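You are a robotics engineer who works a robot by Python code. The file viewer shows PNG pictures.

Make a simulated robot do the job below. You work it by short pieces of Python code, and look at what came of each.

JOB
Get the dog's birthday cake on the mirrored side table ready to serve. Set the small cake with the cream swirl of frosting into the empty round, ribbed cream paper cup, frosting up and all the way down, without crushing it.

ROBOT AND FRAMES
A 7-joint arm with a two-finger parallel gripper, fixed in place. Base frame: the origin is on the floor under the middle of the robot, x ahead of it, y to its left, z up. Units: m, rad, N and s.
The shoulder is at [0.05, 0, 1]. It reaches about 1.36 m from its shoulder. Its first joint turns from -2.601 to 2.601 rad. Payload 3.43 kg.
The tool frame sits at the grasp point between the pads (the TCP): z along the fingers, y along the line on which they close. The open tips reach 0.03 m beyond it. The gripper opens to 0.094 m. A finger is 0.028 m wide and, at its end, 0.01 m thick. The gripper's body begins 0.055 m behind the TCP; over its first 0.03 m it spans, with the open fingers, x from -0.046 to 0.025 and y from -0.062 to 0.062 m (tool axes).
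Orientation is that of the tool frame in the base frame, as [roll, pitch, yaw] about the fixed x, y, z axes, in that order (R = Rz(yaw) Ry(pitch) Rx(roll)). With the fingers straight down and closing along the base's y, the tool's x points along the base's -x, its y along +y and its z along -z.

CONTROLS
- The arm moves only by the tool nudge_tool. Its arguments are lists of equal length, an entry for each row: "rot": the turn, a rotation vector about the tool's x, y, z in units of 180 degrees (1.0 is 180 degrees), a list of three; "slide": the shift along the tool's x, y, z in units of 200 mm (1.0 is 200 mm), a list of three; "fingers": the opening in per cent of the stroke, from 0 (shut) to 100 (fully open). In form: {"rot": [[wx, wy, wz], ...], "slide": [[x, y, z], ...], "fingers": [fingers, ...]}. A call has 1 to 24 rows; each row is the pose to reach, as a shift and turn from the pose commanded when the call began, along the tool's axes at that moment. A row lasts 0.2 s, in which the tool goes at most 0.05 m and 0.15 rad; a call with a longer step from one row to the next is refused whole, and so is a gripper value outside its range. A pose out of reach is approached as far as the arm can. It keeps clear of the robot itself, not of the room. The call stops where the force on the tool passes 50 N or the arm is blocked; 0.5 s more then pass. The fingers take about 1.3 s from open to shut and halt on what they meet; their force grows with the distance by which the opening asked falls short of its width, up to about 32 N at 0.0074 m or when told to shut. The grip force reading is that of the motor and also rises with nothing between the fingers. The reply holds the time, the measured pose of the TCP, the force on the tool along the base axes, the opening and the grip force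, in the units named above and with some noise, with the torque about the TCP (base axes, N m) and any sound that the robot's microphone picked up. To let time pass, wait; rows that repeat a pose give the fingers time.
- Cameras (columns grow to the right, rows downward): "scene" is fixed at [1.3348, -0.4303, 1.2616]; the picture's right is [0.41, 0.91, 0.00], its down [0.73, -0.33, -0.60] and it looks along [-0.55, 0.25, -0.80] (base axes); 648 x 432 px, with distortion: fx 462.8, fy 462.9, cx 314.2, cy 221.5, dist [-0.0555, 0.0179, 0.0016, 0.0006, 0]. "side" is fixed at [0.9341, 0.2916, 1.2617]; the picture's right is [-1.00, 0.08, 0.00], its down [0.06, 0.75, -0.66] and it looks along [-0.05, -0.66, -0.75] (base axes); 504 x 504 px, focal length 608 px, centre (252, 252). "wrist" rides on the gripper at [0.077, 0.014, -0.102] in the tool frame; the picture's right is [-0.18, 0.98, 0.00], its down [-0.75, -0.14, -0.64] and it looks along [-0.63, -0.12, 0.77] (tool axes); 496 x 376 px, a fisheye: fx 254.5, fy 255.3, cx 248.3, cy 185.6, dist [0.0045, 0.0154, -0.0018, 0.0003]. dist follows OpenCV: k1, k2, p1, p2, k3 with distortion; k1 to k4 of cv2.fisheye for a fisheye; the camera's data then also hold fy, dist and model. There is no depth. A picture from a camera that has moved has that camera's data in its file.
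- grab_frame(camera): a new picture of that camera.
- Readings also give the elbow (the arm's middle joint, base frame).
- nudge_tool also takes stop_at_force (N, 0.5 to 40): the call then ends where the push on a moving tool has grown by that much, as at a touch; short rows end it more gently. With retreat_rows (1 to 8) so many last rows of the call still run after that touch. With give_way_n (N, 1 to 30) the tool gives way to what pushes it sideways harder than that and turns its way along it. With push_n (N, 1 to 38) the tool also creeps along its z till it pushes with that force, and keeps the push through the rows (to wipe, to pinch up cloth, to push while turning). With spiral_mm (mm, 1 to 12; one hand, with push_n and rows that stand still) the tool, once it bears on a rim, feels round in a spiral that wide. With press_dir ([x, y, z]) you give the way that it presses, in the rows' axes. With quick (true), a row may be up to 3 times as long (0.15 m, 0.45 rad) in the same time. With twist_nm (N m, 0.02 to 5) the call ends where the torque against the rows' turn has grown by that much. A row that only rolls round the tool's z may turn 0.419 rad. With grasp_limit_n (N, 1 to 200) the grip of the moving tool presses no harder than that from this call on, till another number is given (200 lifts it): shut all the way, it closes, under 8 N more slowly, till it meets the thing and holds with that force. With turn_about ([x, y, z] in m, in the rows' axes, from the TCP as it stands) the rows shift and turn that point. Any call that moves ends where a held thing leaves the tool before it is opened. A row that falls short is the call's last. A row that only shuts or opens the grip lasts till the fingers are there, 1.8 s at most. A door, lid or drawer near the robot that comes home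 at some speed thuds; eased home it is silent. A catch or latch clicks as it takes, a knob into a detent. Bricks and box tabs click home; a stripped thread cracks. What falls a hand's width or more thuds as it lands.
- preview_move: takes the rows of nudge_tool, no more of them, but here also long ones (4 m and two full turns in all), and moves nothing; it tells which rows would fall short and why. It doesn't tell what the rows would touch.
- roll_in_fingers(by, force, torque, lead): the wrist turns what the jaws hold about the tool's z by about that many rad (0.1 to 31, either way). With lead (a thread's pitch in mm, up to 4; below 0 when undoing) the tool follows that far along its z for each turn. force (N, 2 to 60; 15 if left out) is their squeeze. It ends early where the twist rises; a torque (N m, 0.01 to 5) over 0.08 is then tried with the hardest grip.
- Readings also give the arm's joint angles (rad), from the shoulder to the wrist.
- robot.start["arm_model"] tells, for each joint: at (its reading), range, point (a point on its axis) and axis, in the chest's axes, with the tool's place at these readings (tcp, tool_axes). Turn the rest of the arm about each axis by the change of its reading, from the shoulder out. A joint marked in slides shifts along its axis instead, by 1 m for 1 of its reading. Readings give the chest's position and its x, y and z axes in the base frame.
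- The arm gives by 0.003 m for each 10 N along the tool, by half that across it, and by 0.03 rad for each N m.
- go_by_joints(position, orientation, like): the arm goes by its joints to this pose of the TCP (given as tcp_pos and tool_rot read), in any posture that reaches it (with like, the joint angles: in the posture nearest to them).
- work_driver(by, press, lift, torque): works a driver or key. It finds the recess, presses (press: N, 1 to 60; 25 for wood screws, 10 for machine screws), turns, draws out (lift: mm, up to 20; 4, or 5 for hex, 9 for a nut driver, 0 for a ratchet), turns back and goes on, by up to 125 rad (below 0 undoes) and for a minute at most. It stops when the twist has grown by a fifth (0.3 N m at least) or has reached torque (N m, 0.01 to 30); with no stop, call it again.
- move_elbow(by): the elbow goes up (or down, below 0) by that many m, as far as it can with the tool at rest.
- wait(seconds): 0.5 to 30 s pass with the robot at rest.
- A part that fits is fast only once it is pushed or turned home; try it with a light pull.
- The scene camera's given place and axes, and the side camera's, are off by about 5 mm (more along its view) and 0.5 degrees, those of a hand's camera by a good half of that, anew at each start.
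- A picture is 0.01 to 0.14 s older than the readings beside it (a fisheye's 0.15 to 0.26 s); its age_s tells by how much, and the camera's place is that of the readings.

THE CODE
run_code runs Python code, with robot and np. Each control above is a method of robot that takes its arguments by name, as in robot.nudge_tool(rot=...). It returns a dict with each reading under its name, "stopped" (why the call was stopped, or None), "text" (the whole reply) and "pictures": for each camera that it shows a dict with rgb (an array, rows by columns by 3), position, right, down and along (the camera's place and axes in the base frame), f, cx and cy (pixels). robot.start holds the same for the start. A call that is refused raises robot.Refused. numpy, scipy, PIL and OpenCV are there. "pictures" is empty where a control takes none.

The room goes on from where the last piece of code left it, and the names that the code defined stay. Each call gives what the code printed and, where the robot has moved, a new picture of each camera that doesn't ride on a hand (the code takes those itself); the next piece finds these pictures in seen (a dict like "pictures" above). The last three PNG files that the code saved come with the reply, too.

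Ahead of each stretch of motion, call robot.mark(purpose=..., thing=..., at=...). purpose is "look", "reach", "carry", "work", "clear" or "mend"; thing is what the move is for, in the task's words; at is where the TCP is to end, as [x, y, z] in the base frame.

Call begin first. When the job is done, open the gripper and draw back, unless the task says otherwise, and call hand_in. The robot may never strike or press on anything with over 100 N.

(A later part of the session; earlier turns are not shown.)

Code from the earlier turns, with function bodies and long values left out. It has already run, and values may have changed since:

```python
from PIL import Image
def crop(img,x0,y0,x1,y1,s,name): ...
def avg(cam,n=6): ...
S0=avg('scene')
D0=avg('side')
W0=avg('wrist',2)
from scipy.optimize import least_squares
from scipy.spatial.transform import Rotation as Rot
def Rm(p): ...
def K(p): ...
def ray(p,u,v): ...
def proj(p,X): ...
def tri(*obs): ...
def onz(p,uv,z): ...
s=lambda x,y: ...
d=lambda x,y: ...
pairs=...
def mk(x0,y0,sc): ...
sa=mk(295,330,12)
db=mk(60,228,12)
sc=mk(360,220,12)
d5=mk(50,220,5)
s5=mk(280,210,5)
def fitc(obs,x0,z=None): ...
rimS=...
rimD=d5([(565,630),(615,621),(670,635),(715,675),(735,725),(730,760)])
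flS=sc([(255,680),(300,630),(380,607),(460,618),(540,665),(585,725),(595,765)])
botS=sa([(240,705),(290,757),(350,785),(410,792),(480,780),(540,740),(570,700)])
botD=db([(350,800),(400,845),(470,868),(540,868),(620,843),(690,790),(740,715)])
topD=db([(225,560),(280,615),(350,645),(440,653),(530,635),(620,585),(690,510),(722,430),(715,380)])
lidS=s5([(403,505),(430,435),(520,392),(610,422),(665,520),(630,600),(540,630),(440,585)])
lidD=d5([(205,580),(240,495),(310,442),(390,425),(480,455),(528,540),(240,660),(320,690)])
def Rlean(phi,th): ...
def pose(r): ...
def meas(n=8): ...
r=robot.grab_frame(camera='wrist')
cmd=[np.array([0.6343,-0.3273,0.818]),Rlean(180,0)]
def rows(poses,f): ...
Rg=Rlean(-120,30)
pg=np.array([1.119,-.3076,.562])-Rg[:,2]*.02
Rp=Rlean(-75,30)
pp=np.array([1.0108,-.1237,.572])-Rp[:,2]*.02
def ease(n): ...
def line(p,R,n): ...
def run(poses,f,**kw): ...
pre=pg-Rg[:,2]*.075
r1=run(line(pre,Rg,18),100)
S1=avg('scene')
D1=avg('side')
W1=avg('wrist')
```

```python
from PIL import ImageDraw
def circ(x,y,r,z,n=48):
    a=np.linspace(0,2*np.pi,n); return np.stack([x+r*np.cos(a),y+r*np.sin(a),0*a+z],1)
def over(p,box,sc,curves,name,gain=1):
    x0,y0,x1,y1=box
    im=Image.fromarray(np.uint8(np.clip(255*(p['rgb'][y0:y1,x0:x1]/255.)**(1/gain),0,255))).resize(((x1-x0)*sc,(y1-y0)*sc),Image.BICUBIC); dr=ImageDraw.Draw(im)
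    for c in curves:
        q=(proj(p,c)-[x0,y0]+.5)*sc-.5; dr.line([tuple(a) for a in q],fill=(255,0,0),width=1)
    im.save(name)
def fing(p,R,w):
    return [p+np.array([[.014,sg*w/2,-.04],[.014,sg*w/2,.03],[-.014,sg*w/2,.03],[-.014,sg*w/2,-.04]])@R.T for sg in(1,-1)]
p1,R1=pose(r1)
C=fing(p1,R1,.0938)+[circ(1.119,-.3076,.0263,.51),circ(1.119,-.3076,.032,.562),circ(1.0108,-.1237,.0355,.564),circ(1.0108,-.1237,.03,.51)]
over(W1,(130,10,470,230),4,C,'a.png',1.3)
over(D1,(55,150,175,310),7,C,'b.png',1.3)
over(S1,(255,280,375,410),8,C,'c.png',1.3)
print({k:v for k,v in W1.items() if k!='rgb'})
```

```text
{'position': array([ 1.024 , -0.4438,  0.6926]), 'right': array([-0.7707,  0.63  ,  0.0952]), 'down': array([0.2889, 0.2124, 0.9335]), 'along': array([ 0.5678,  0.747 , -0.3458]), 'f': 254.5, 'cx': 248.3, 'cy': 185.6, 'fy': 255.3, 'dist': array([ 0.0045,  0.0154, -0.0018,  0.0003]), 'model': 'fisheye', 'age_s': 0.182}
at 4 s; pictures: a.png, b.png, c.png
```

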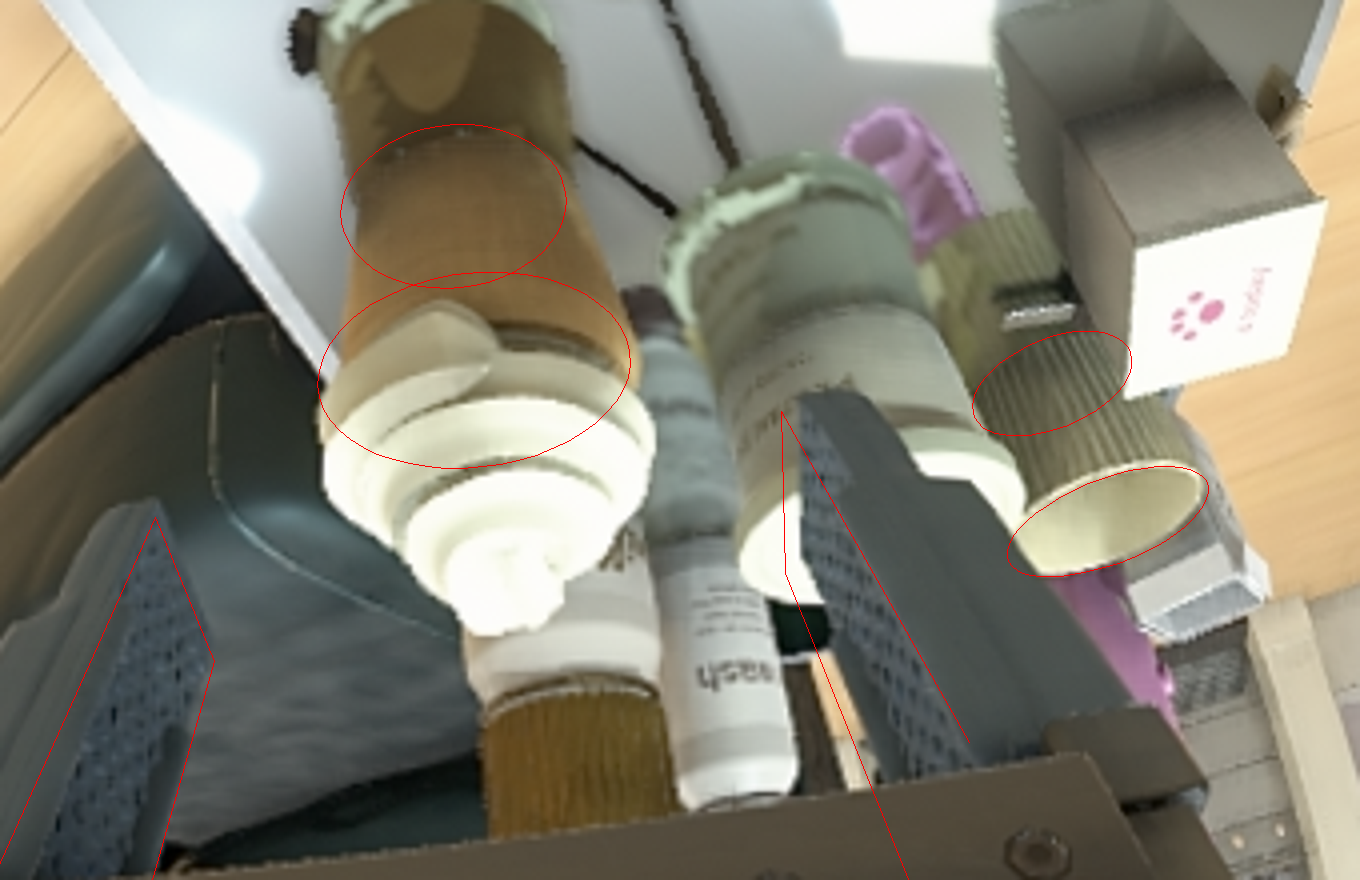

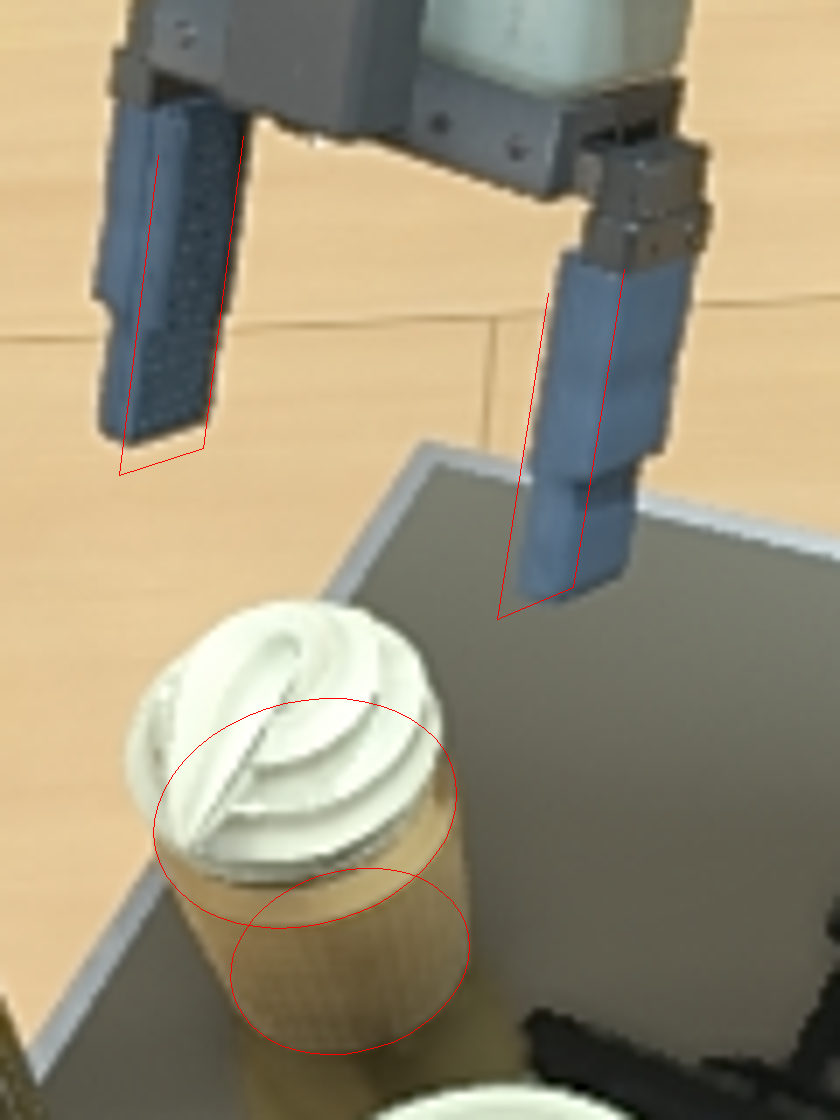

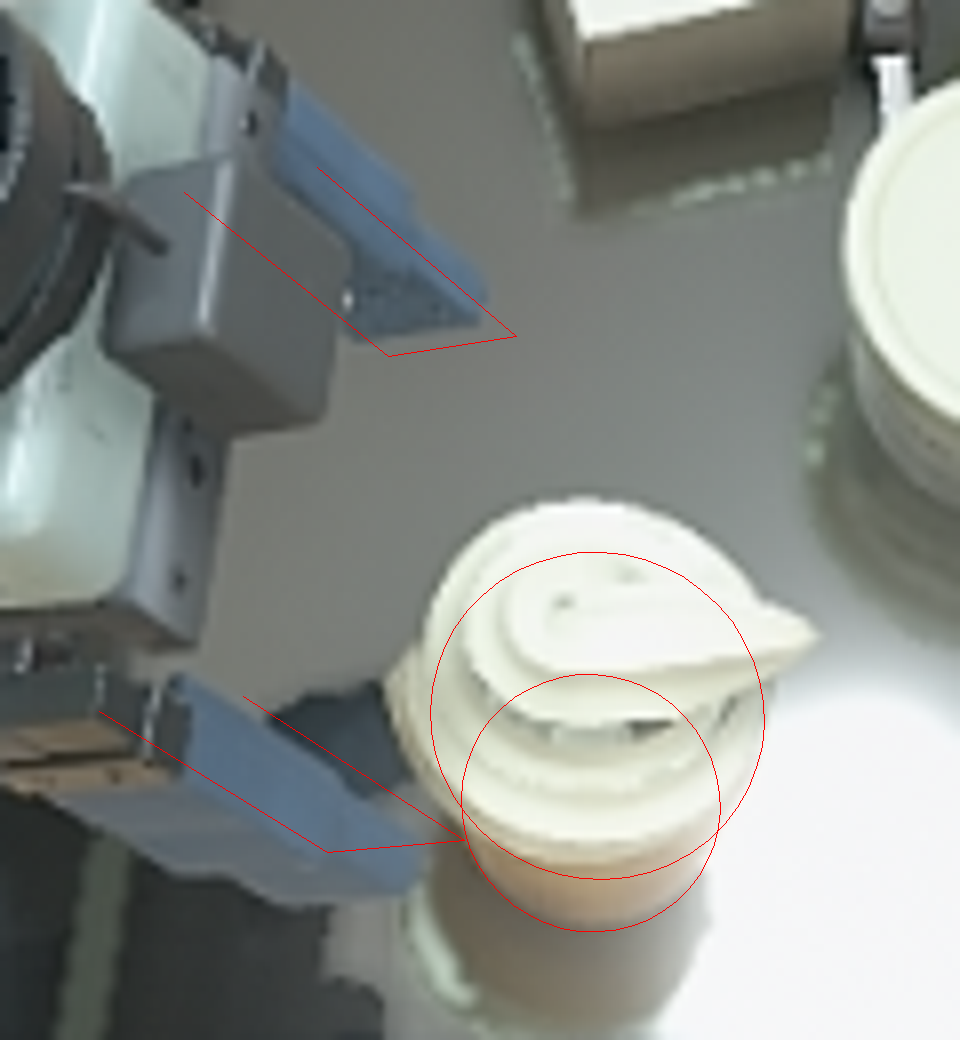

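```python
W1=avg('wrist',12)
over(W1,(365,20,475,180),8,[],'a.png',1.2)
over(W1,(195,25,315,175),8,[],'b.png',1.3)
over(W1,(130,95,370,250),6,[],'c.png',1.6)
```

```text
at 4 s; pictures: a.png, b.png, c.png
```

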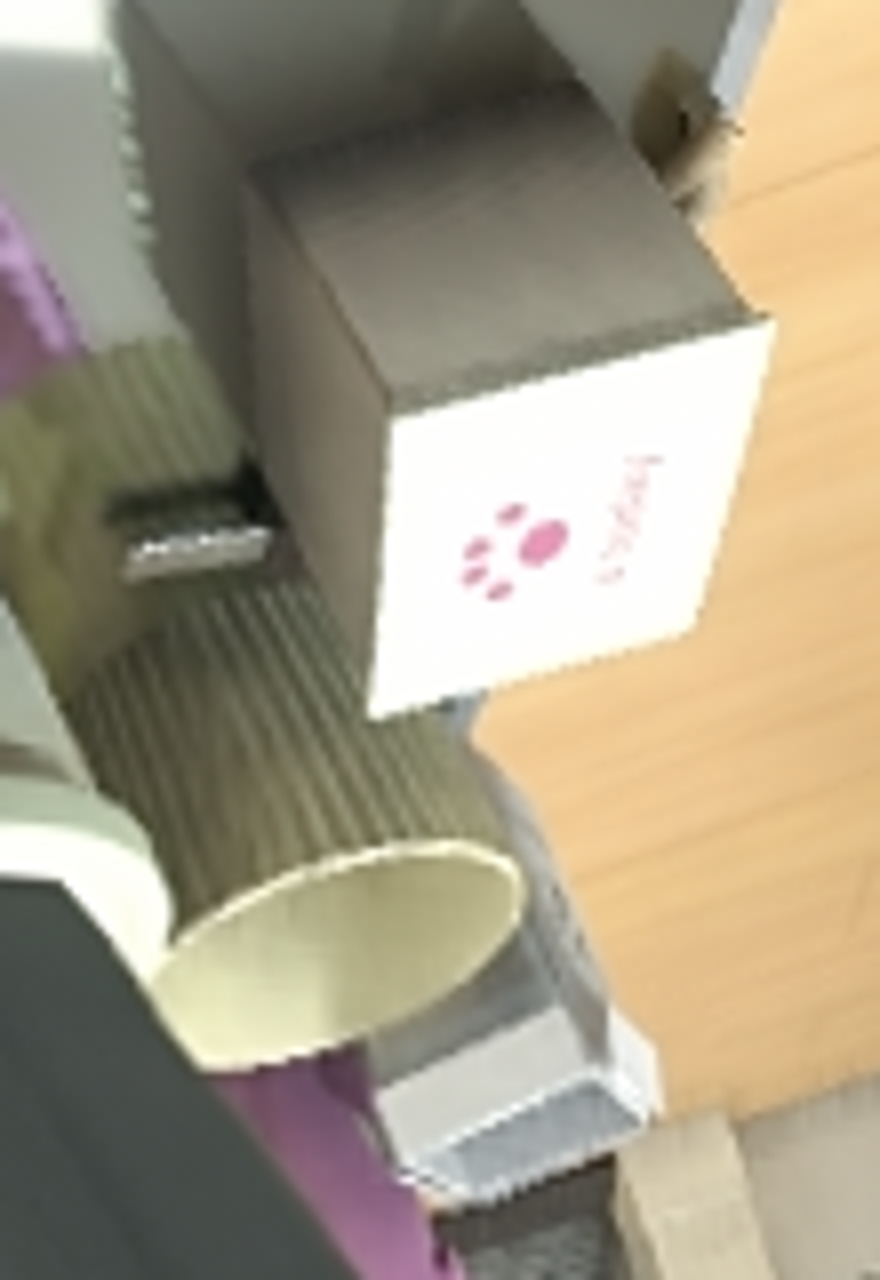

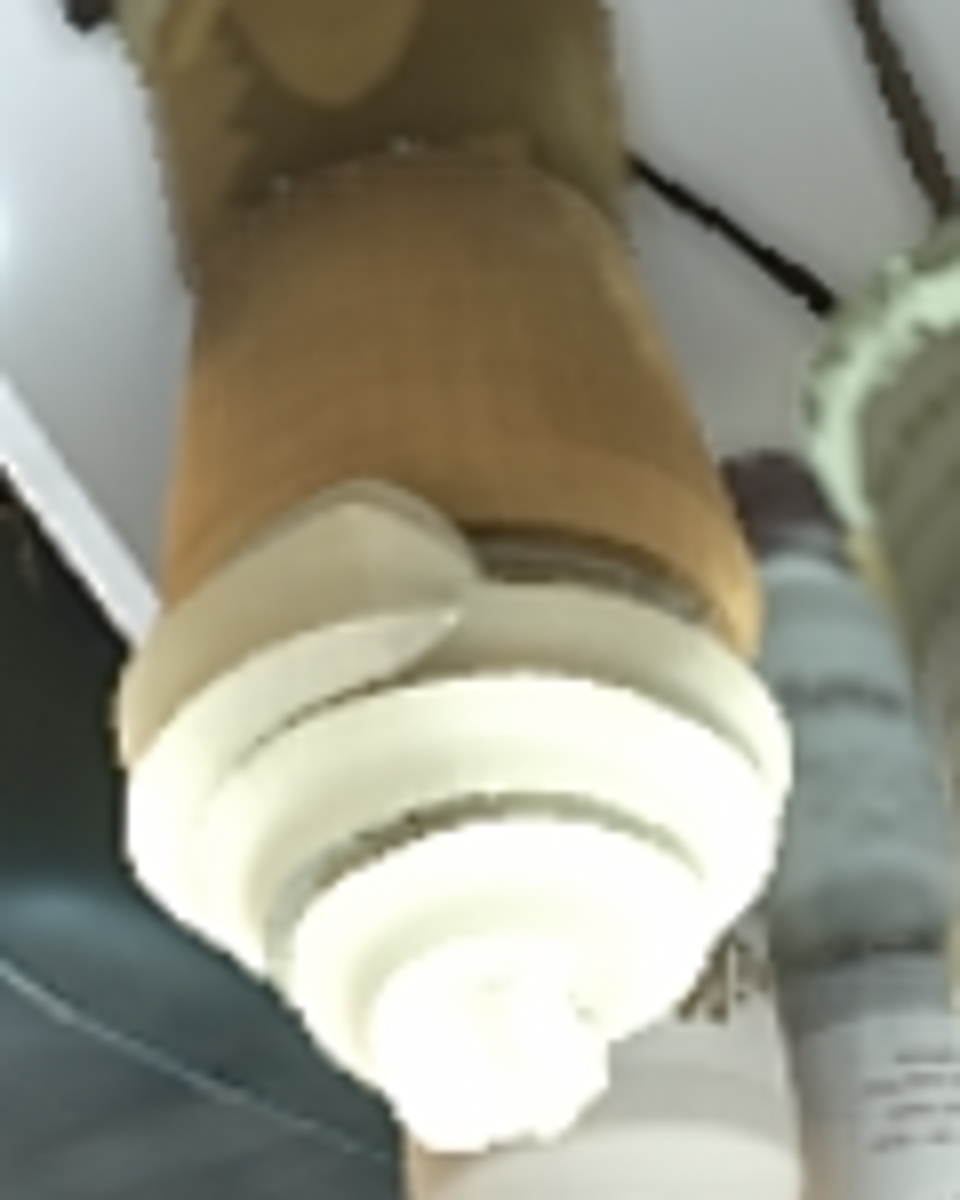

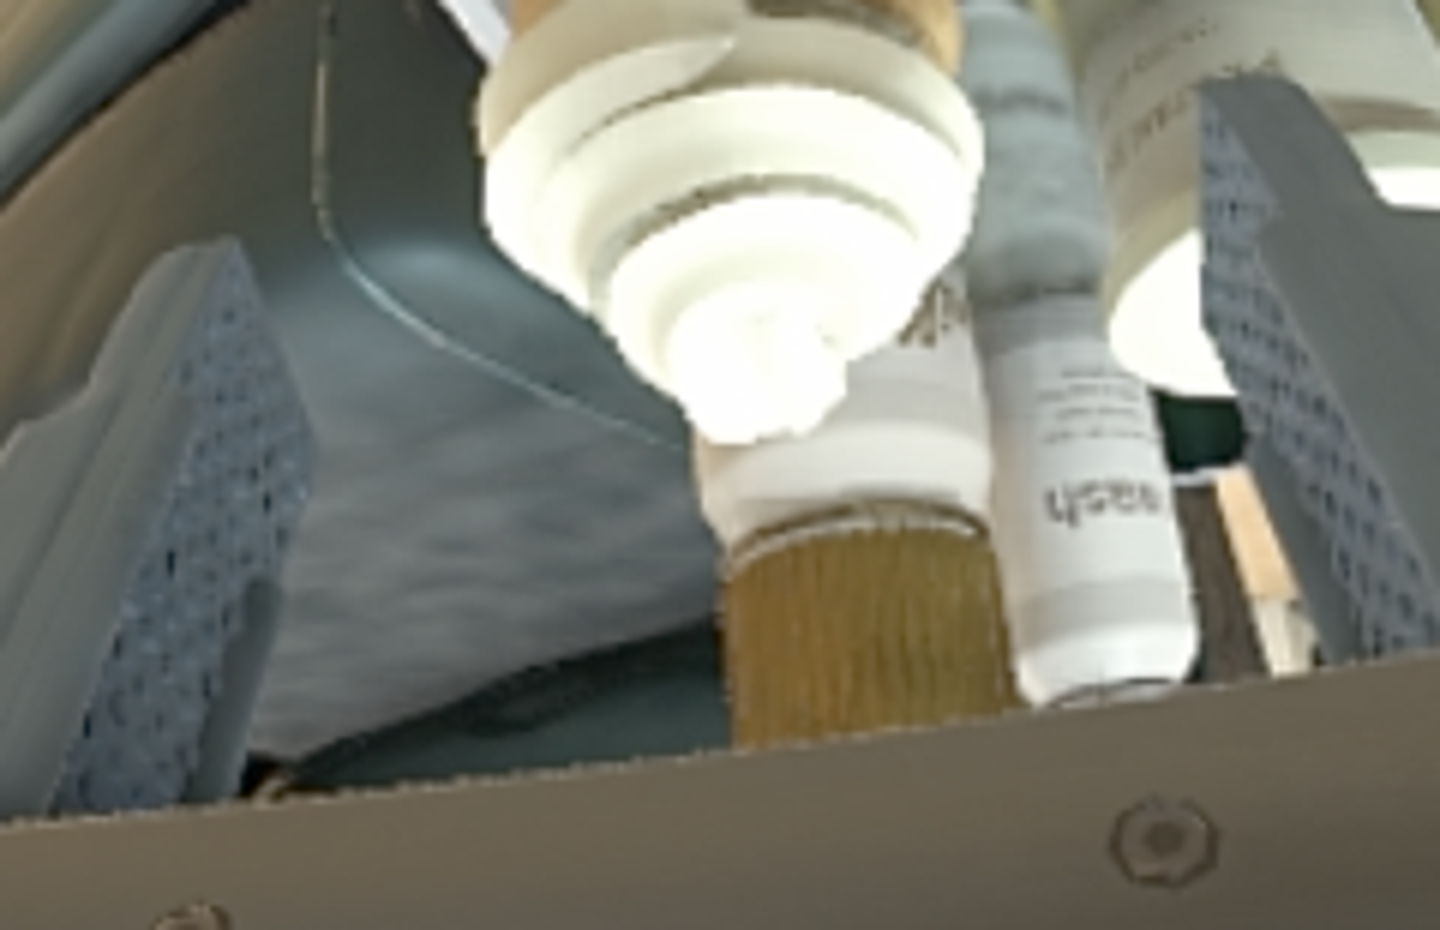

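```python
wa=mk(365,20,8);wb=mk(195,25,8);wc=mk(130,95,6);d7=mk(55,150,7);s8=mk(255,280,8);s08=mk(130,0,8);d06=mk(400,0,6);w2=mk(0,0,2)
p0_,R0_=pose(robot.start)
TP={'0':(np.array([0.6343,-0.3275,0.8177]),Rlean(180,0)),'1':((p1+pre)/2,Rg)}
# nominal wrist camera in the tool frame
wt=np.mean([(W0['position']-p0_)@R0_,(W1['position']-p1)@R1],0); wR=Rot.from_matrix([R0_.T@Rm(W0),R1.T@Rm(W1)]).mean().as_matrix(); print(wt,wR.T)
def cams(x):
    out={}
    for k,base,i in(('S',S0,0),('D',D0,6)):
        c={a:b for a,b in base.items() if a!='rgb'}; R=Rot.from_rotvec(x[i+3:i+6]).as_matrix()@Rm(base)
        c.update(position=base['position']+x[i:i+3],right=R[:,0],down=R[:,1],along=R[:,2]); out[k]=c
    for k,(p,Rt) in TP.items():
        c={a:b for a,b in W0.items() if a!='rgb'}; R=Rt@Rot.from_rotvec(x[15:18]).as_matrix()@wR
        c.update(position=p+Rt@(wt+x[12:15]),right=R[:,0],down=R[:,1],along=R[:,2]); out['W'+k]=c
    return out
PT={k:{'S':a,'D':b} for k,(a,b) in pairs.items()}
for k,uv in zip(['box1','box2','box3','box4','paw','sq4','sq1'],wa([(773,320),(693,630),(370,718),(392,418),(544,542),(605,1070),(655,1120)])): PT[k]['W1']=uv
PT['tab1']['W0']=w2([(506,332)])[0]
# finger corners: (cam, pose, sx, sy, uv)
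FG=[('W1','1',1,-1,wc([(236,237)])[0]),('W1','1',-1,-1,wc([(318,460)])[0]),('W1','1',1,1,wc([(1198,85)])[0]),('W1','1',-1,1,wc([(1203,320)])[0]),
('D','1',-1,-1,d7([(130,447)])[0]),('D','1',1,-1,d7([(210,422)])[0]),('D','1',-1,1,d7([(518,596)])[0]),
('S','1',-1,1,s8([(480,324)])[0]),('S','1',1,1,s8([(355,343)])[0]),('S','1',-1,-1,s8([(422,845)])[0]),
('D','0',-1,-1,d06([(165,570)])[0]),('D','0',1,-1,d06([(286,567)])[0])]
CI={'rim':[('S',rimS),('D',rimD),('W1',wa([(165,962),(210,918),(280,880),(350,856),(430,846),(490,853),(519,888),(500,935),(440,992),(360,1032),(280,1058),(220,1066)]))],
'bot':[('S',botS),('D',botD),('W1',wb([(200,290),(225,230),(283,183),(350,158),(410,148),(480,150),(550,172),(610,220)]))],
'top':[('D',topD),('W1',wb([(560,452),(640,470),(710,515),(755,575),(170,600),(215,530)]))]}
names=list(PT); X0=[tri((S0,PT[k]['S']),(D0,PT[k]['D']))[0] for k in names]
def res(x,verbose=False):
    c=cams(x); r=[]
    r+=list(x[0:3]/.005)+list(x[3:6]/.007)+list(x[6:9]/.005)+list(x[9:12]/.007)+list(x[12:15]/.003)+list(x[15:18]/.004)
    fx,fy,fz=x[18:21]; r+=[(fx-.0135)/.001,(fy-.047)/.001,(fz-.03)/.0015]
    for cam,k,sx,sy,uv in FG:
        p,R=TP[k]; e=proj(c[cam],p+R@[sx*fx,sy*fy,fz])[0]-uv; r+=list(e/.7)
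        if verbose: print('F',cam,k,e.round(1))
    cir={'rim':x[21:25],'bot':x[25:29],'top':[x[25],x[26],x[29],x[30]]}
    for k in CI:
        for cam,pts in CI[k]:
            e=[(np.linalg.norm(onz(c[cam],uv,cir[k][3])[:2]-cir[k][:2])-cir[k][2]) for uv in pts]; r+=list(np.array(e)/.0008)
            if verbose: print(k,cam,(np.array(e)*1000).round(1))
    for i,k in enumerate(names):
        for cam,uv in PT[k].items():
            e=proj(c[cam],x[31+3*i:34+3*i])[0]-uv; r+=list(e/(.4 if k[:3] in('box','paw') and k!='paws' else .9))
            if verbose and np.abs(e).max()>.6: print(k,cam,e.round(1))
    return np.array(r)
x0=np.r_[np.zeros(18),.0135,.047,.03,1.0108,-.1237,.0355,.564,1.119,-.3076,.0263,.51,.032,.562,np.ravel(X0)]
sol=least_squares(res,x0,x_scale=.001,loss='soft_l1'); x=sol.x; res(x,True)
np.set_printoptions(suppress=True,precision=4)
sd=np.sqrt(np.diag(np.linalg.inv(sol.jac.T@sol.jac)))
print(x[:18].reshape(-1,3),'\nfing',x[18:21],'\nrim',x[21:25],sd[21:25],'\nbot',x[25:29],sd[25:29],'top',x[29:31])
for i,k in enumerate(names): print(k,x[31+3*i:34+3*i])
```

```text
[ 0.07737448  0.01525529 -0.10124413] [[-1.84007588e-01  9.82924517e-01  7.75367953e-04]
 [-7.53539353e-01 -1.40559132e-01 -6.42200572e-01]
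 [-6.31125702e-01 -1.18754049e-01  7.66536251e-01]]
F W1 1 [-0.3  1.2]
F W1 1 [ 0.3 -0.5]
F W1 1 [-0.  -0.5]
F W1 1 [-0.3  0.2]
F D 1 [-0.   0.2]
F D 1 [0. 0.]
F D 1 [-0.2 -0.1]
F S 1 [ 0.2 -0.1]
F S 1 [ 0.2 -0.2]
F S 1 [ 0.1 -0.3]
F D 0 [0.1 0. ]
F D 0 [-0.  -0.4]
rim S [ 0.2  0.2  0.7  0.2 -0.5 -0.8  0.2  0.3  0.2 -0.1 -0.2 -0.4 -0.6 -0.1]
rim D [-0.2  0.6  0.2 -0.3  0.5  0.2]
rim W1 [-1.8  0.2  0.6  0.5 -0.2  0.1 -0.4 -1.2 -0.2 -0.3  0.7  0.8]
bot S [ 0.2  0.2  0.  -0.2  0.1 -0.1 -0.4]
bot D [ 0.1  0.1  0.1  0.1 -0.2 -0.7  0.1]
bot W1 [-0.6  0.3  0.3 -0.1 -0.2  0.1  0.2  0.3]
top D [-0.3 -0.1  0.3  0.5  0.5 -0.2 -0.3  0.4  0.2]
top W1 [-0.7 -0.2 -0.4  0.  -0.3  0.7]
sq1 S [-0.2 -0.9]
[[ 0.0001  0.0057 -0.0011]
 [ 0.0025 -0.0055  0.0064]
 [ 0.003   0.0051  0.0059]
 [ 0.0058  0.0015 -0.0006]
 [-0.0023 -0.0033 -0.002 ]
 [-0.0044  0.0004 -0.0014]] 
fing [0.0137 0.0482 0.0299] 
rim [ 1.0128 -0.1182  0.0355  0.5616] [0.0007 0.001  0.0002 0.0014] 
bot [ 1.1217 -0.3014  0.0266  0.5092] [0.0006 0.0008 0.0005 0.0017] top [0.0321 0.5619]
box1 [ 0.9345 -0.2319  0.5546]
box2 [ 0.9451 -0.1687  0.5549]
box3 [ 0.9965 -0.1781  0.5547]
box4 [ 0.9857 -0.2413  0.5545]
paw [ 0.9683 -0.2056  0.5553]
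tip [ 1.1361 -0.2636  0.5941]
tab1 [ 0.8534 -0.3591  0.5046]
tab2 [ 1.1147 -0.4637  0.503 ]
sq1 [ 0.9592 -0.0537  0.5854]
sq2 [ 0.9981 -0.0416  0.585 ]
sq3 [ 1.0115 -0.0808  0.5868]
sq4 [ 0.9717 -0.0937  0.586 ]
green [1.0774 0.0397 0.6609]
gold [ 1.1813 -0.1893  0.6356]
paws [ 1.1686 -0.0997  0.6426]
at 4 s; pictures: none, as the robot has not moved
```

```python
c=cams(x); ck=x[25:27].copy(); cup=x[21:23].copy()
def prof(cam,pts,ax):
    for uv in pts:
        o,dd=ray(cam,*uv); t=((ax-o[:2])@dd[:2])/(dd[:2]@dd[:2]); X=o+t*dd; v=X[:2]-ax
        print('  r %.4f z %.4f az %.0f'%(np.linalg.norm(v),X[2],np.degrees(np.arctan2(v[1],v[0]))))
print('left');prof(c['W1'],wb([(196,300),(187,400),(175,500),(162,595),(135,650),(117,710),(128,780),(128,840),(180,915),(265,975)]),ck)
print('right');prof(c['W1'],wb([(628,240),(668,350),(715,460),(755,560),(765,610),(758,665),(785,720),(793,770),(775,860),(710,950),(480,1148)]),ck)
print('box bottom',)
for k,uv in (('box4',(250,165)),('box1',(580,80))):
    i=names.index(k); prof(c['W1'],wa([uv]),x[31+3*i:33+3*i])
for z in(.505,.508,.511,.514): print('floor',z,fitc([(c['S'],flS)],[1,-.12,.035,.55],z))
print('cup foot');cf=wa([(80,690),(140,635),(220,595),(300,582)])
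for z in(.502,.505,.508): print(z,[np.linalg.norm(onz(c['W1'],uv,z)[:2]-cup).round(4) for uv in cf])
print('flap',tri((c['S'],sc([(472,325)])[0]),(c['W1'],wa([(562,1005)])[0])),tri((c['S'],sc([(655,480)])[0]),(c['W1'],wa([(377,1095)])[0])))
# fan head
fS=mk(410,180,8)([(188,345),(215,265),(300,170),(390,118),(440,115),(520,165),(585,255),(570,330),(330,510),(250,455),(205,395)])
fD=mk(100,320,7)([(140,130),(200,92),(320,75),(380,100),(440,230),(470,360),(455,630),(350,660),(235,675),(150,480),(120,290)])
def fanm(q):
    a=np.linspace(0,2*np.pi,40);n=np.array([np.cos(q[3]),np.sin(q[3]),0]);t=np.array([-n[1],n[0],0])
    return [q[:3]+sg*q[5]*n+rr*q[4]*(np.outer(np.cos(a),t)+np.outer(np.sin(a),[0,0,1])) for sg,rr in((-1,.85),(-.7,.97),(0,1),(.7,.97),(1,.85))]
def rf(q):
    r=[]
    for cam,pts in((c['S'],fS),(c['D'],fD)):
        from scipy.spatial import ConvexHull
        E=ConvexHull(proj(cam,np.vstack(fanm(q)))).equations; r+=[(E[:,:2]@uv+E[:,2]).max() for uv in pts]
    return r
rr=least_squares(rf,[1.026,-.03,.685,0,.042,.02],x_scale=[.001]*3+[.03,.001,.001]);fq=rr.x;print('fan',fq,np.std(rr.fun))
```

```text
left
  r 0.0259 z 0.5042 az -42
  r 0.0274 z 0.5222 az -43
  r 0.0291 z 0.5384 az -44
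  r 0.0309 z 0.5526 az -44
  r 0.0339 z 0.5605 az -45
  r 0.0359 z 0.5687 az -46
  r 0.0349 z 0.5773 az -46
  r 0.0351 z 0.5846 az -46
  r 0.0303 z 0.5929 az -44
  r 0.0225 z 0.5994 az -41
right
  r 0.0271 z 0.5040 az 155
  r 0.0286 z 0.5246 az 156
  r 0.0308 z 0.5434 az 157
  r 0.0324 z 0.5587 az 157
  r 0.0322 z 0.5654 az 157
  r 0.0303 z 0.5719 az 156
  r 0.0317 z 0.5794 az 157
  r 0.0314 z 0.5853 az 157
  r 0.0278 z 0.5946 az 156
  r 0.0201 z 0.6024 az 153
  r 0.0039 z 0.6189 az -35
box bottom
  r 0.0016 z 0.5121 az -168
  r 0.0021 z 0.5104 az 23
floor 0.505 (array([ 1.0083, -0.1133,  0.0281]), np.float64(0.00024))
floor 0.508 (array([ 1.0096, -0.1146,  0.028 ]), np.float64(0.00024))
floor 0.511 (array([ 1.0109, -0.1158,  0.0279]), np.float64(0.00024))
floor 0.514 (array([ 1.0122, -0.117 ,  0.0277]), np.float64(0.00024))
cup foot
0.502 [np.float64(0.0243), np.float64(0.0197), np.float64(0.0207), np.float64(0.025)]
0.505 [np.float64(0.0263), np.float64(0.0241), np.float64(0.0252), np.float64(0.0277)]
0.508 [np.float64(0.029), np.float64(0.0286), np.float64(0.0297), np.float64(0.0308)]
flap (array([ 0.9757, -0.0963,  0.5736]), [0.0009, 0.0009]) (array([ 1.0112, -0.086 ,  0.5744]), [0.0004, 0.0004])
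fan [ 1.0276 -0.0393  0.6883  0.1299  0.0424  0.0214] 1.9482073630710206
at 4 s; pictures: none, as the robot has not moved
```

```python
hg=np.array([np.cos(np.radians(-120)),np.sin(np.radians(-120)),0])
pg=np.r_[ck,.5880]+.0095*hg
robot.mark(purpose='reach',thing='small cake with the cream swirl of frosting',at=list(pg))
r2=run(line(pg,Rg,7),100,grasp_limit_n=3.5)
def snap(k,r):
    p,R=pose(r); TP[k]=(p,Rot.from_matrix([R,cmd[1]]).mean().as_matrix()); c=cams(x)
    return [dict(c[a],rgb=avg(b,8)['rgb']) for a,b in(('S','scene'),('D','side'),('W'+k,'wrist'))]
S2,D2,W2=snap('2',r2)
C=fing(*TP['2'],.0964)+[circ(*ck,.0266,.509),circ(*ck,.032,.562)]
over(W2,(130,50,380,290),5,C,'a.png',1.3)
over(D2,(50,190,170,310),8,C,'b.png',1.3)
over(S2,(265,290,385,420),8,C,'c.png',1.3)
```

```text
time: 5.8
tcp_pos: [1.1178, -0.3116, 0.5881]
tool_rot: [3.141, 0.528, -2.096]
wrist_force: [0.0, -0.5, 0.4]
torque: [0.01, 0.02, 0.05]
width: 0.0938
finger_force: 0.0
joint angles: [0.372, 1.356, 0.316, 0.302, 0.539, -1.309, -1.548]
elbow: [0.9765, -0.3597, 0.782]
joints allow a turn about the tool's z of: [4.538, -1.396]
chest position: [0.0003, -0.0, 1.0]
chest axes: [[1.0, 0.0, 0.0], [0.0, 1.0, 0.0], [0.0, 0.0, 1.0]]
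err [ 0.0009 -0.002   0.0001] [ 0.0041 -0.0018 -0.0013]
at 6 s; pictures: scene, side, a.png, b.png, c.png
```

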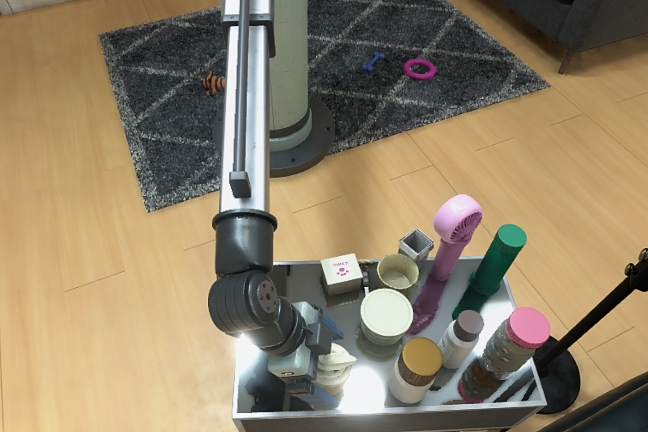

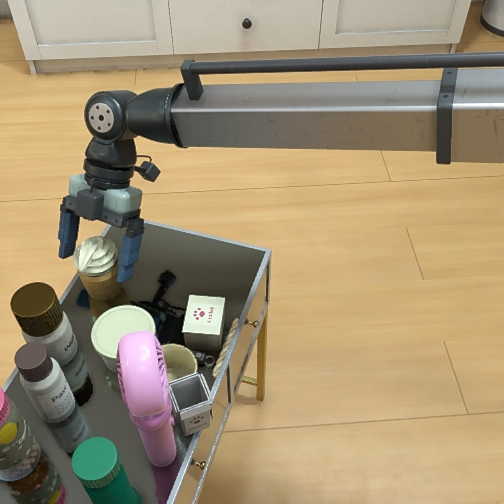

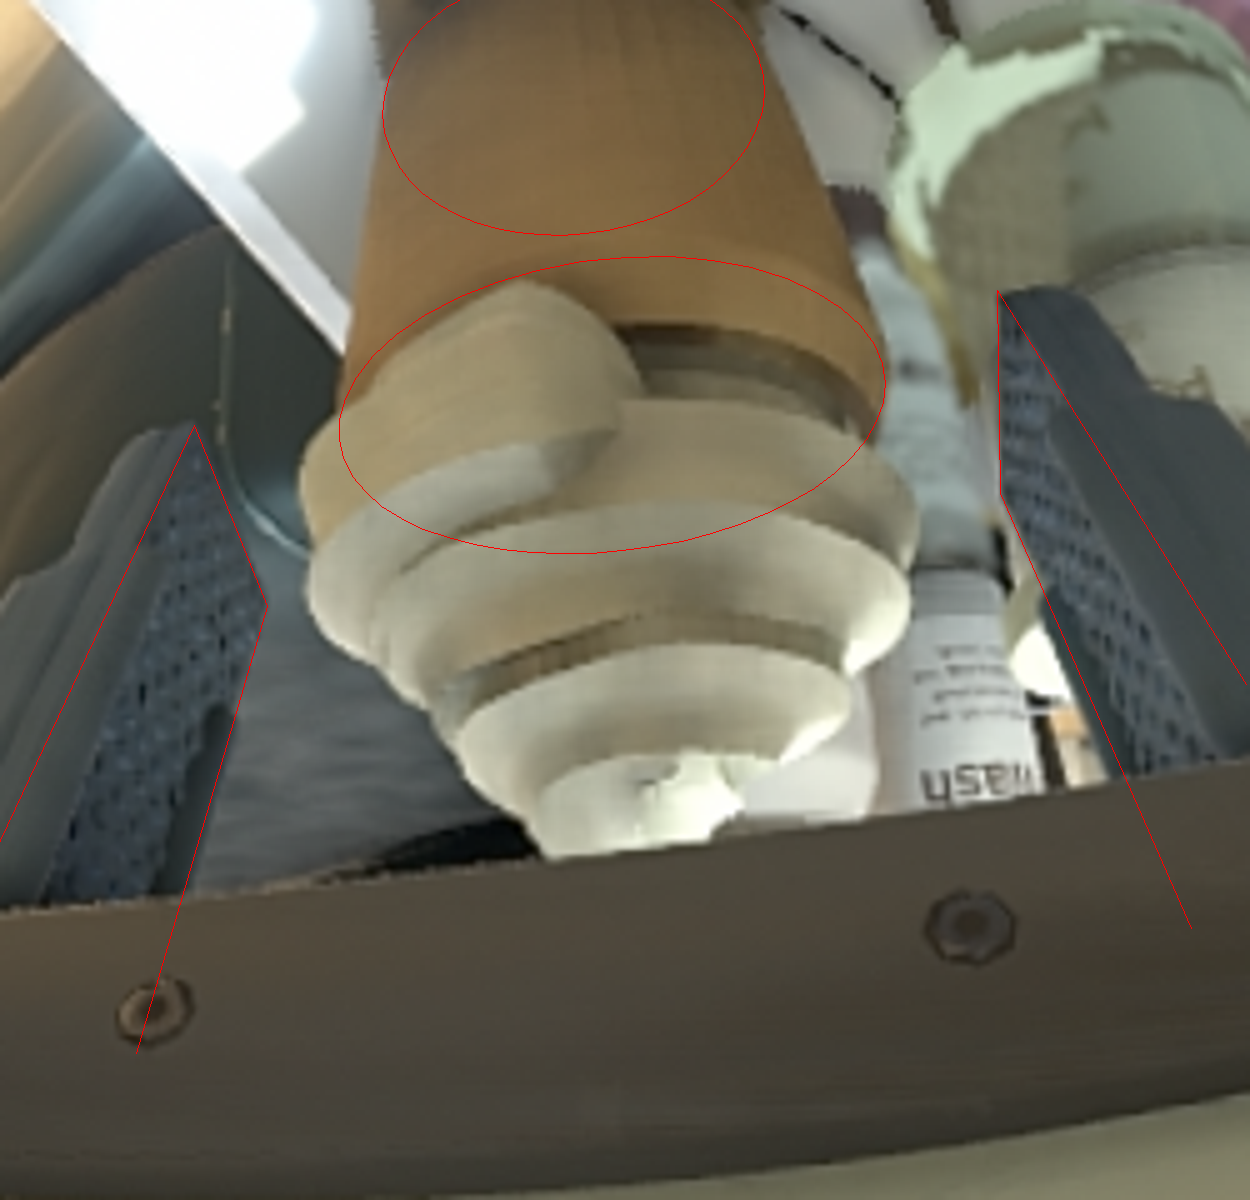

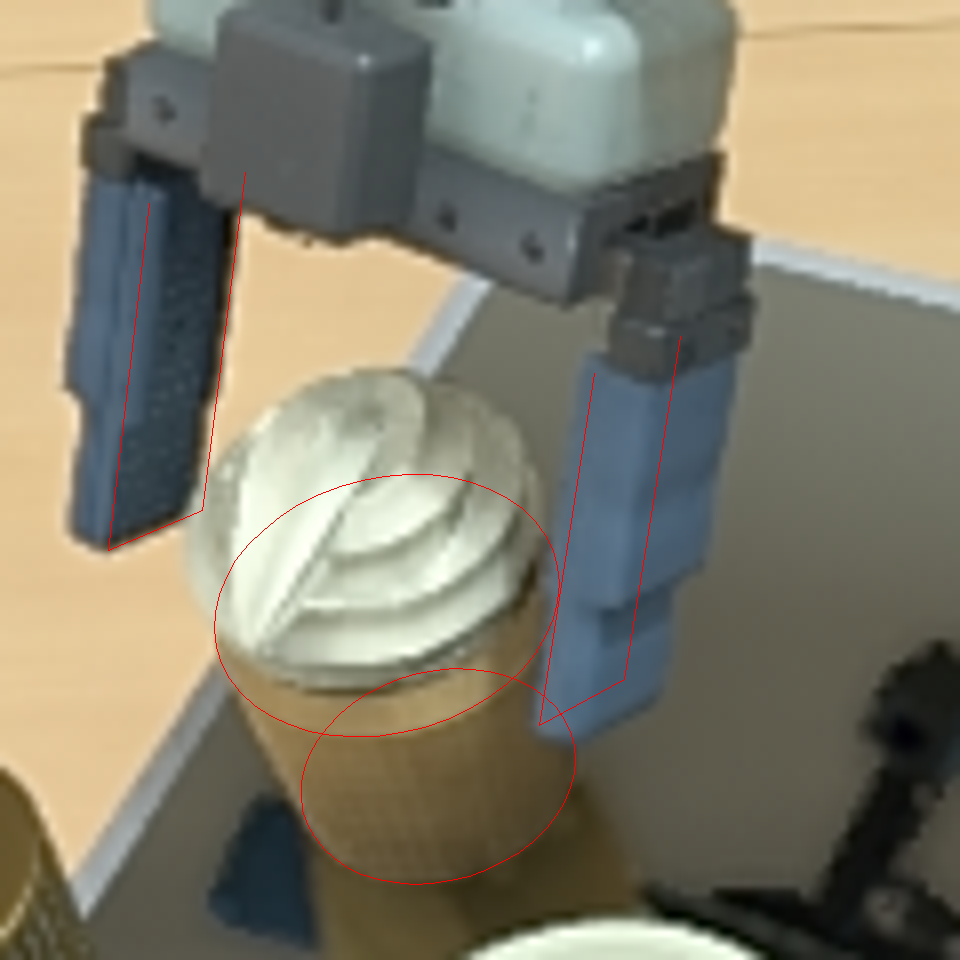

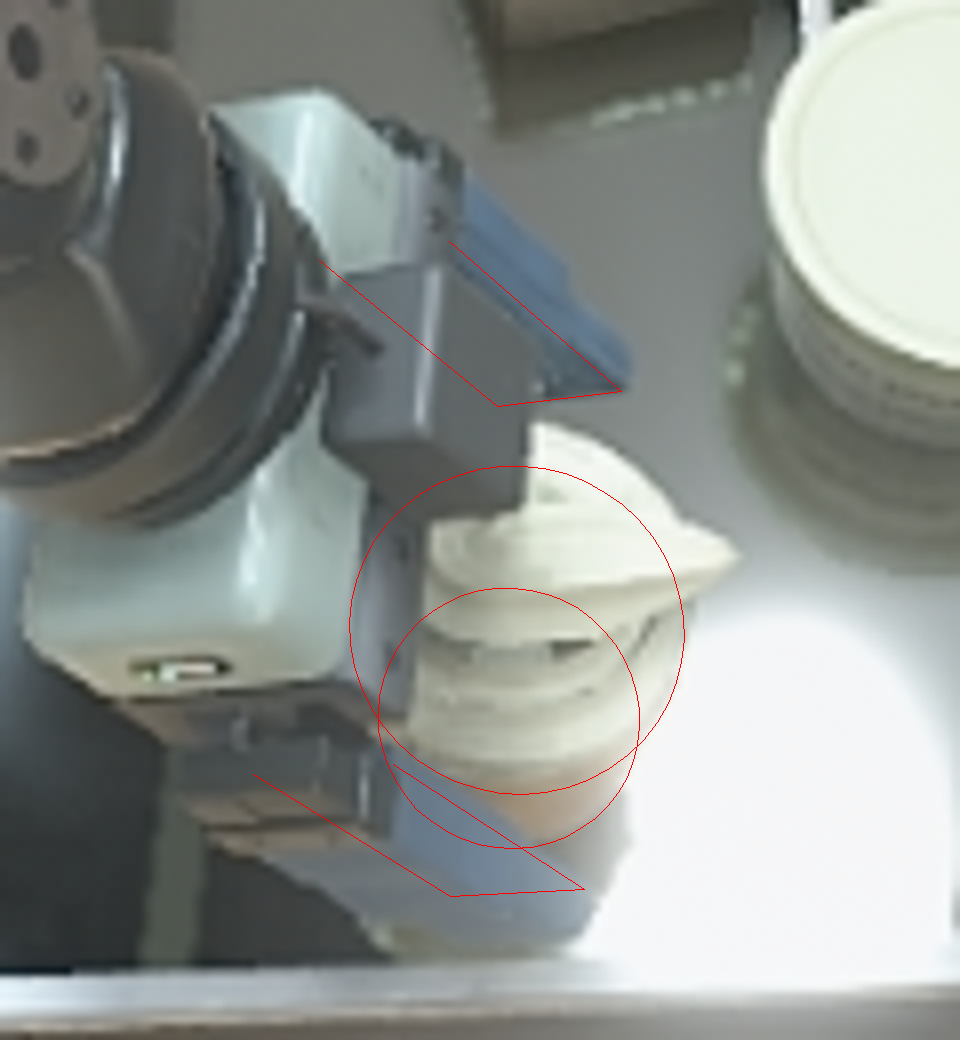

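```python
pg2=pg-hg*.0012+[0,0,-.0005]
r3=run([(pg2,Rg)]*3,[92,0,0],grasp_limit_n=3.5)
S3,D3,W3=snap('3',r3)
C=fing(*TP['3'],r3['width']+.0026)+[circ(*ck,.0266,.509),circ(*ck,.032,.562)]
over(W3,(130,20,380,260),5,C,'a.png',1.3)
over(D3,(50,190,170,310),8,C,'b.png',1.3)
```

```text
time: 9.1
tcp_pos: [1.1184, -0.3086, 0.5876]
tool_rot: [3.141, 0.528, -2.096]
wrist_force: [0.6, 0.4, 0.8]
mean force: [-0.14, -0.07, 0.54]
torque: [0.01, 0.02, 0.01]
width: 0.0532
finger_force: 2.8
joint angles: [0.372, 1.354, 0.316, 0.302, 0.541, -1.309, -1.548]
elbow: [0.9775, -0.3612, 0.7781]
joints allow a turn about the tool's z of: [4.538, -1.396]
chest position: [0.0003, -0.0, 1.0]
chest axes: [[1.0, 0.0, 0.0], [0.0, 1.0, 0.0], [0.0, 0.0, 1.0]]
err [0.0009 0.     0.0001] [ 0.0041 -0.0018 -0.0013]
at 9 s; pictures: scene, side, a.png, b.png
```

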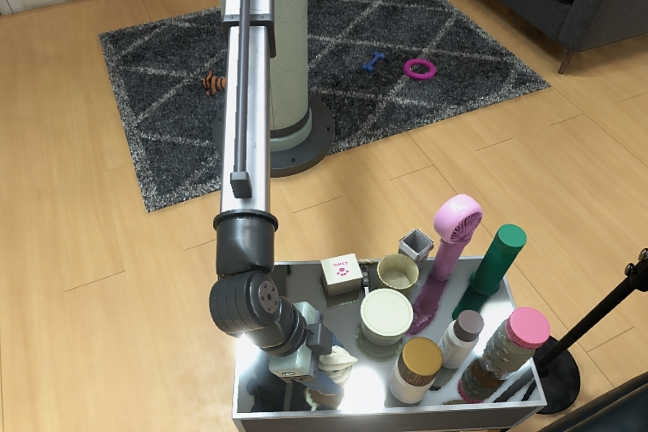

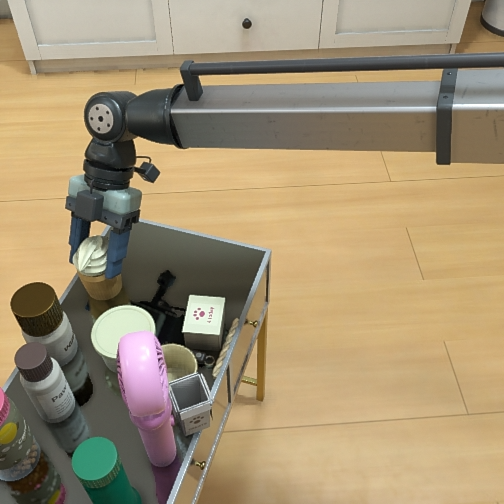

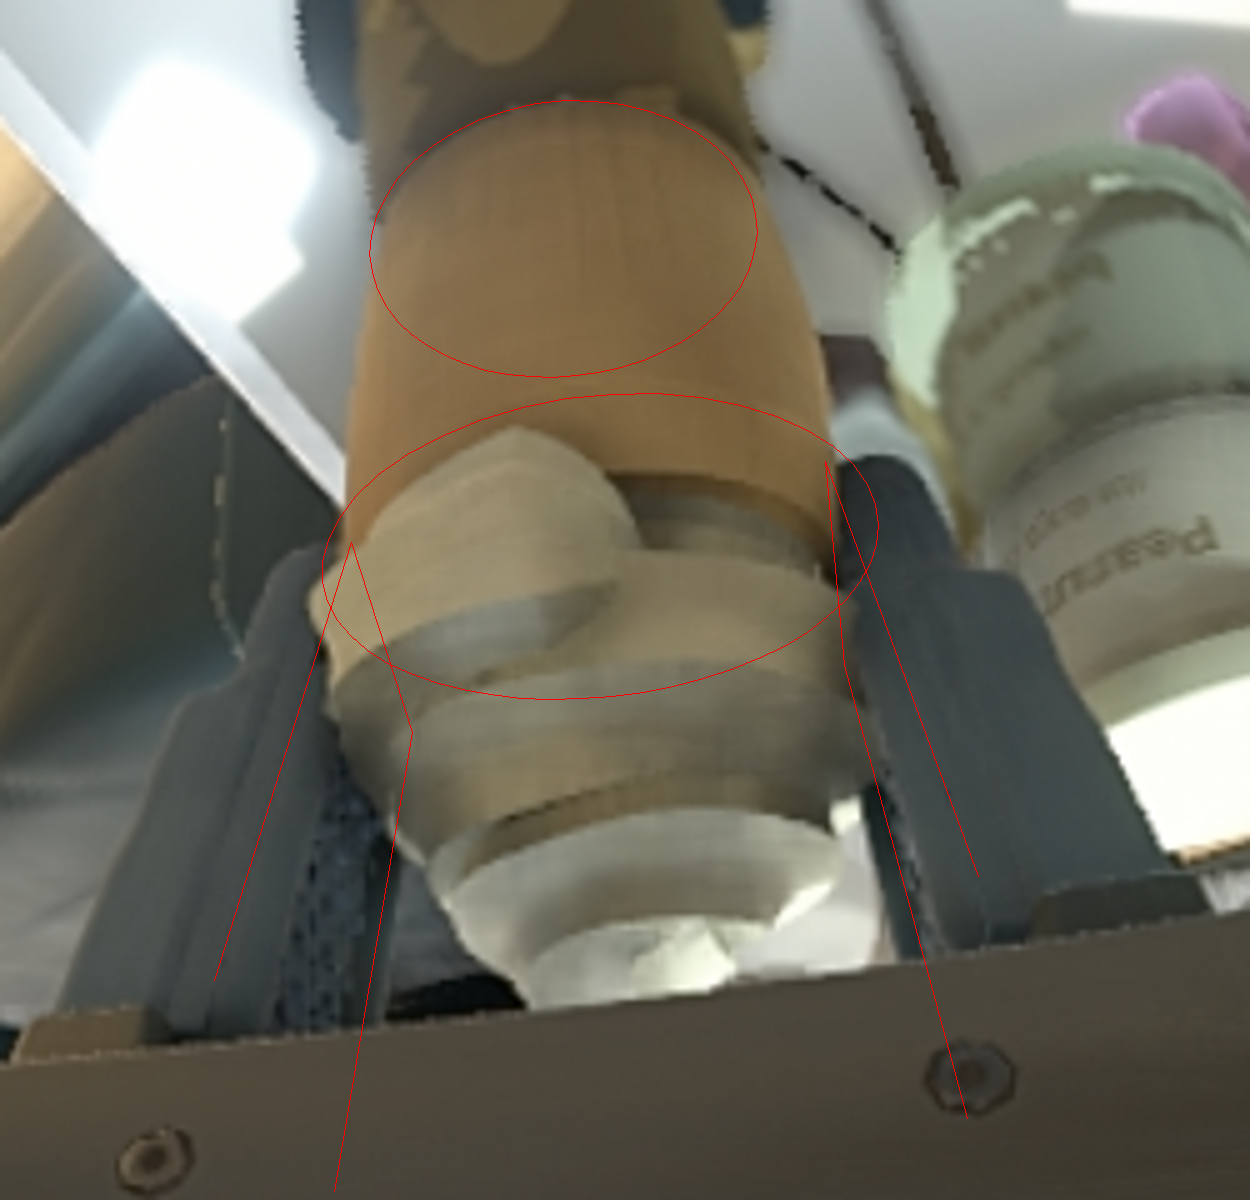

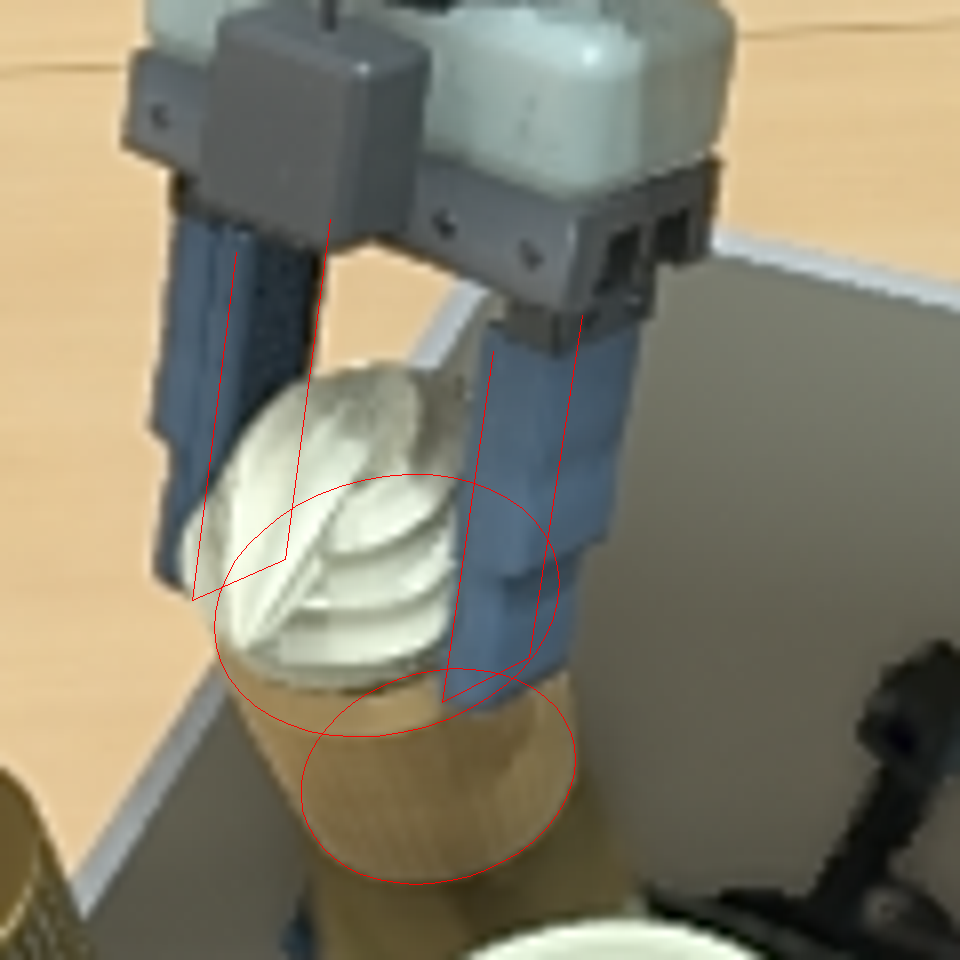

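```python
G=60.5
r4=run([(pg2,Rg)],[G],grasp_limit_n=3.0)
S4,D4,W4=snap('4',r4)
C=fing(*TP['4'],r4['width']+.0026)+[circ(*ck,.0266,.509),circ(*ck,.032,.562)]
over(W4,(130,20,380,260),5,C,'a.png',1.3)
over(D4,(50,190,170,310),8,C,'b.png',1.3)
```

```text
time: 9.9
tcp_pos: [1.1185, -0.3085, 0.5877]
tool_rot: [3.141, 0.528, -2.096]
wrist_force: [-0.6, -0.7, -0.3]
mean force: [-0.11, -0.27, -0.05]
torque: [-0.01, 0.01, 0.01]
width: 0.0574
finger_force: 0.3
joint angles: [0.372, 1.354, 0.316, 0.302, 0.541, -1.309, -1.548]
elbow: [0.9775, -0.3612, 0.7781]
joints allow a turn about the tool's z of: [4.538, -1.396]
chest position: [0.0003, -0.0, 1.0]
chest axes: [[1.0, 0.0, 0.0], [0.0, 1.0, 0.0], [0.0, 0.0, 1.0]]
err [0.001  0.0001 0.0002] [ 0.0041 -0.0018 -0.0013]
at 10 s; pictures: scene, side, a.png, b.png
```

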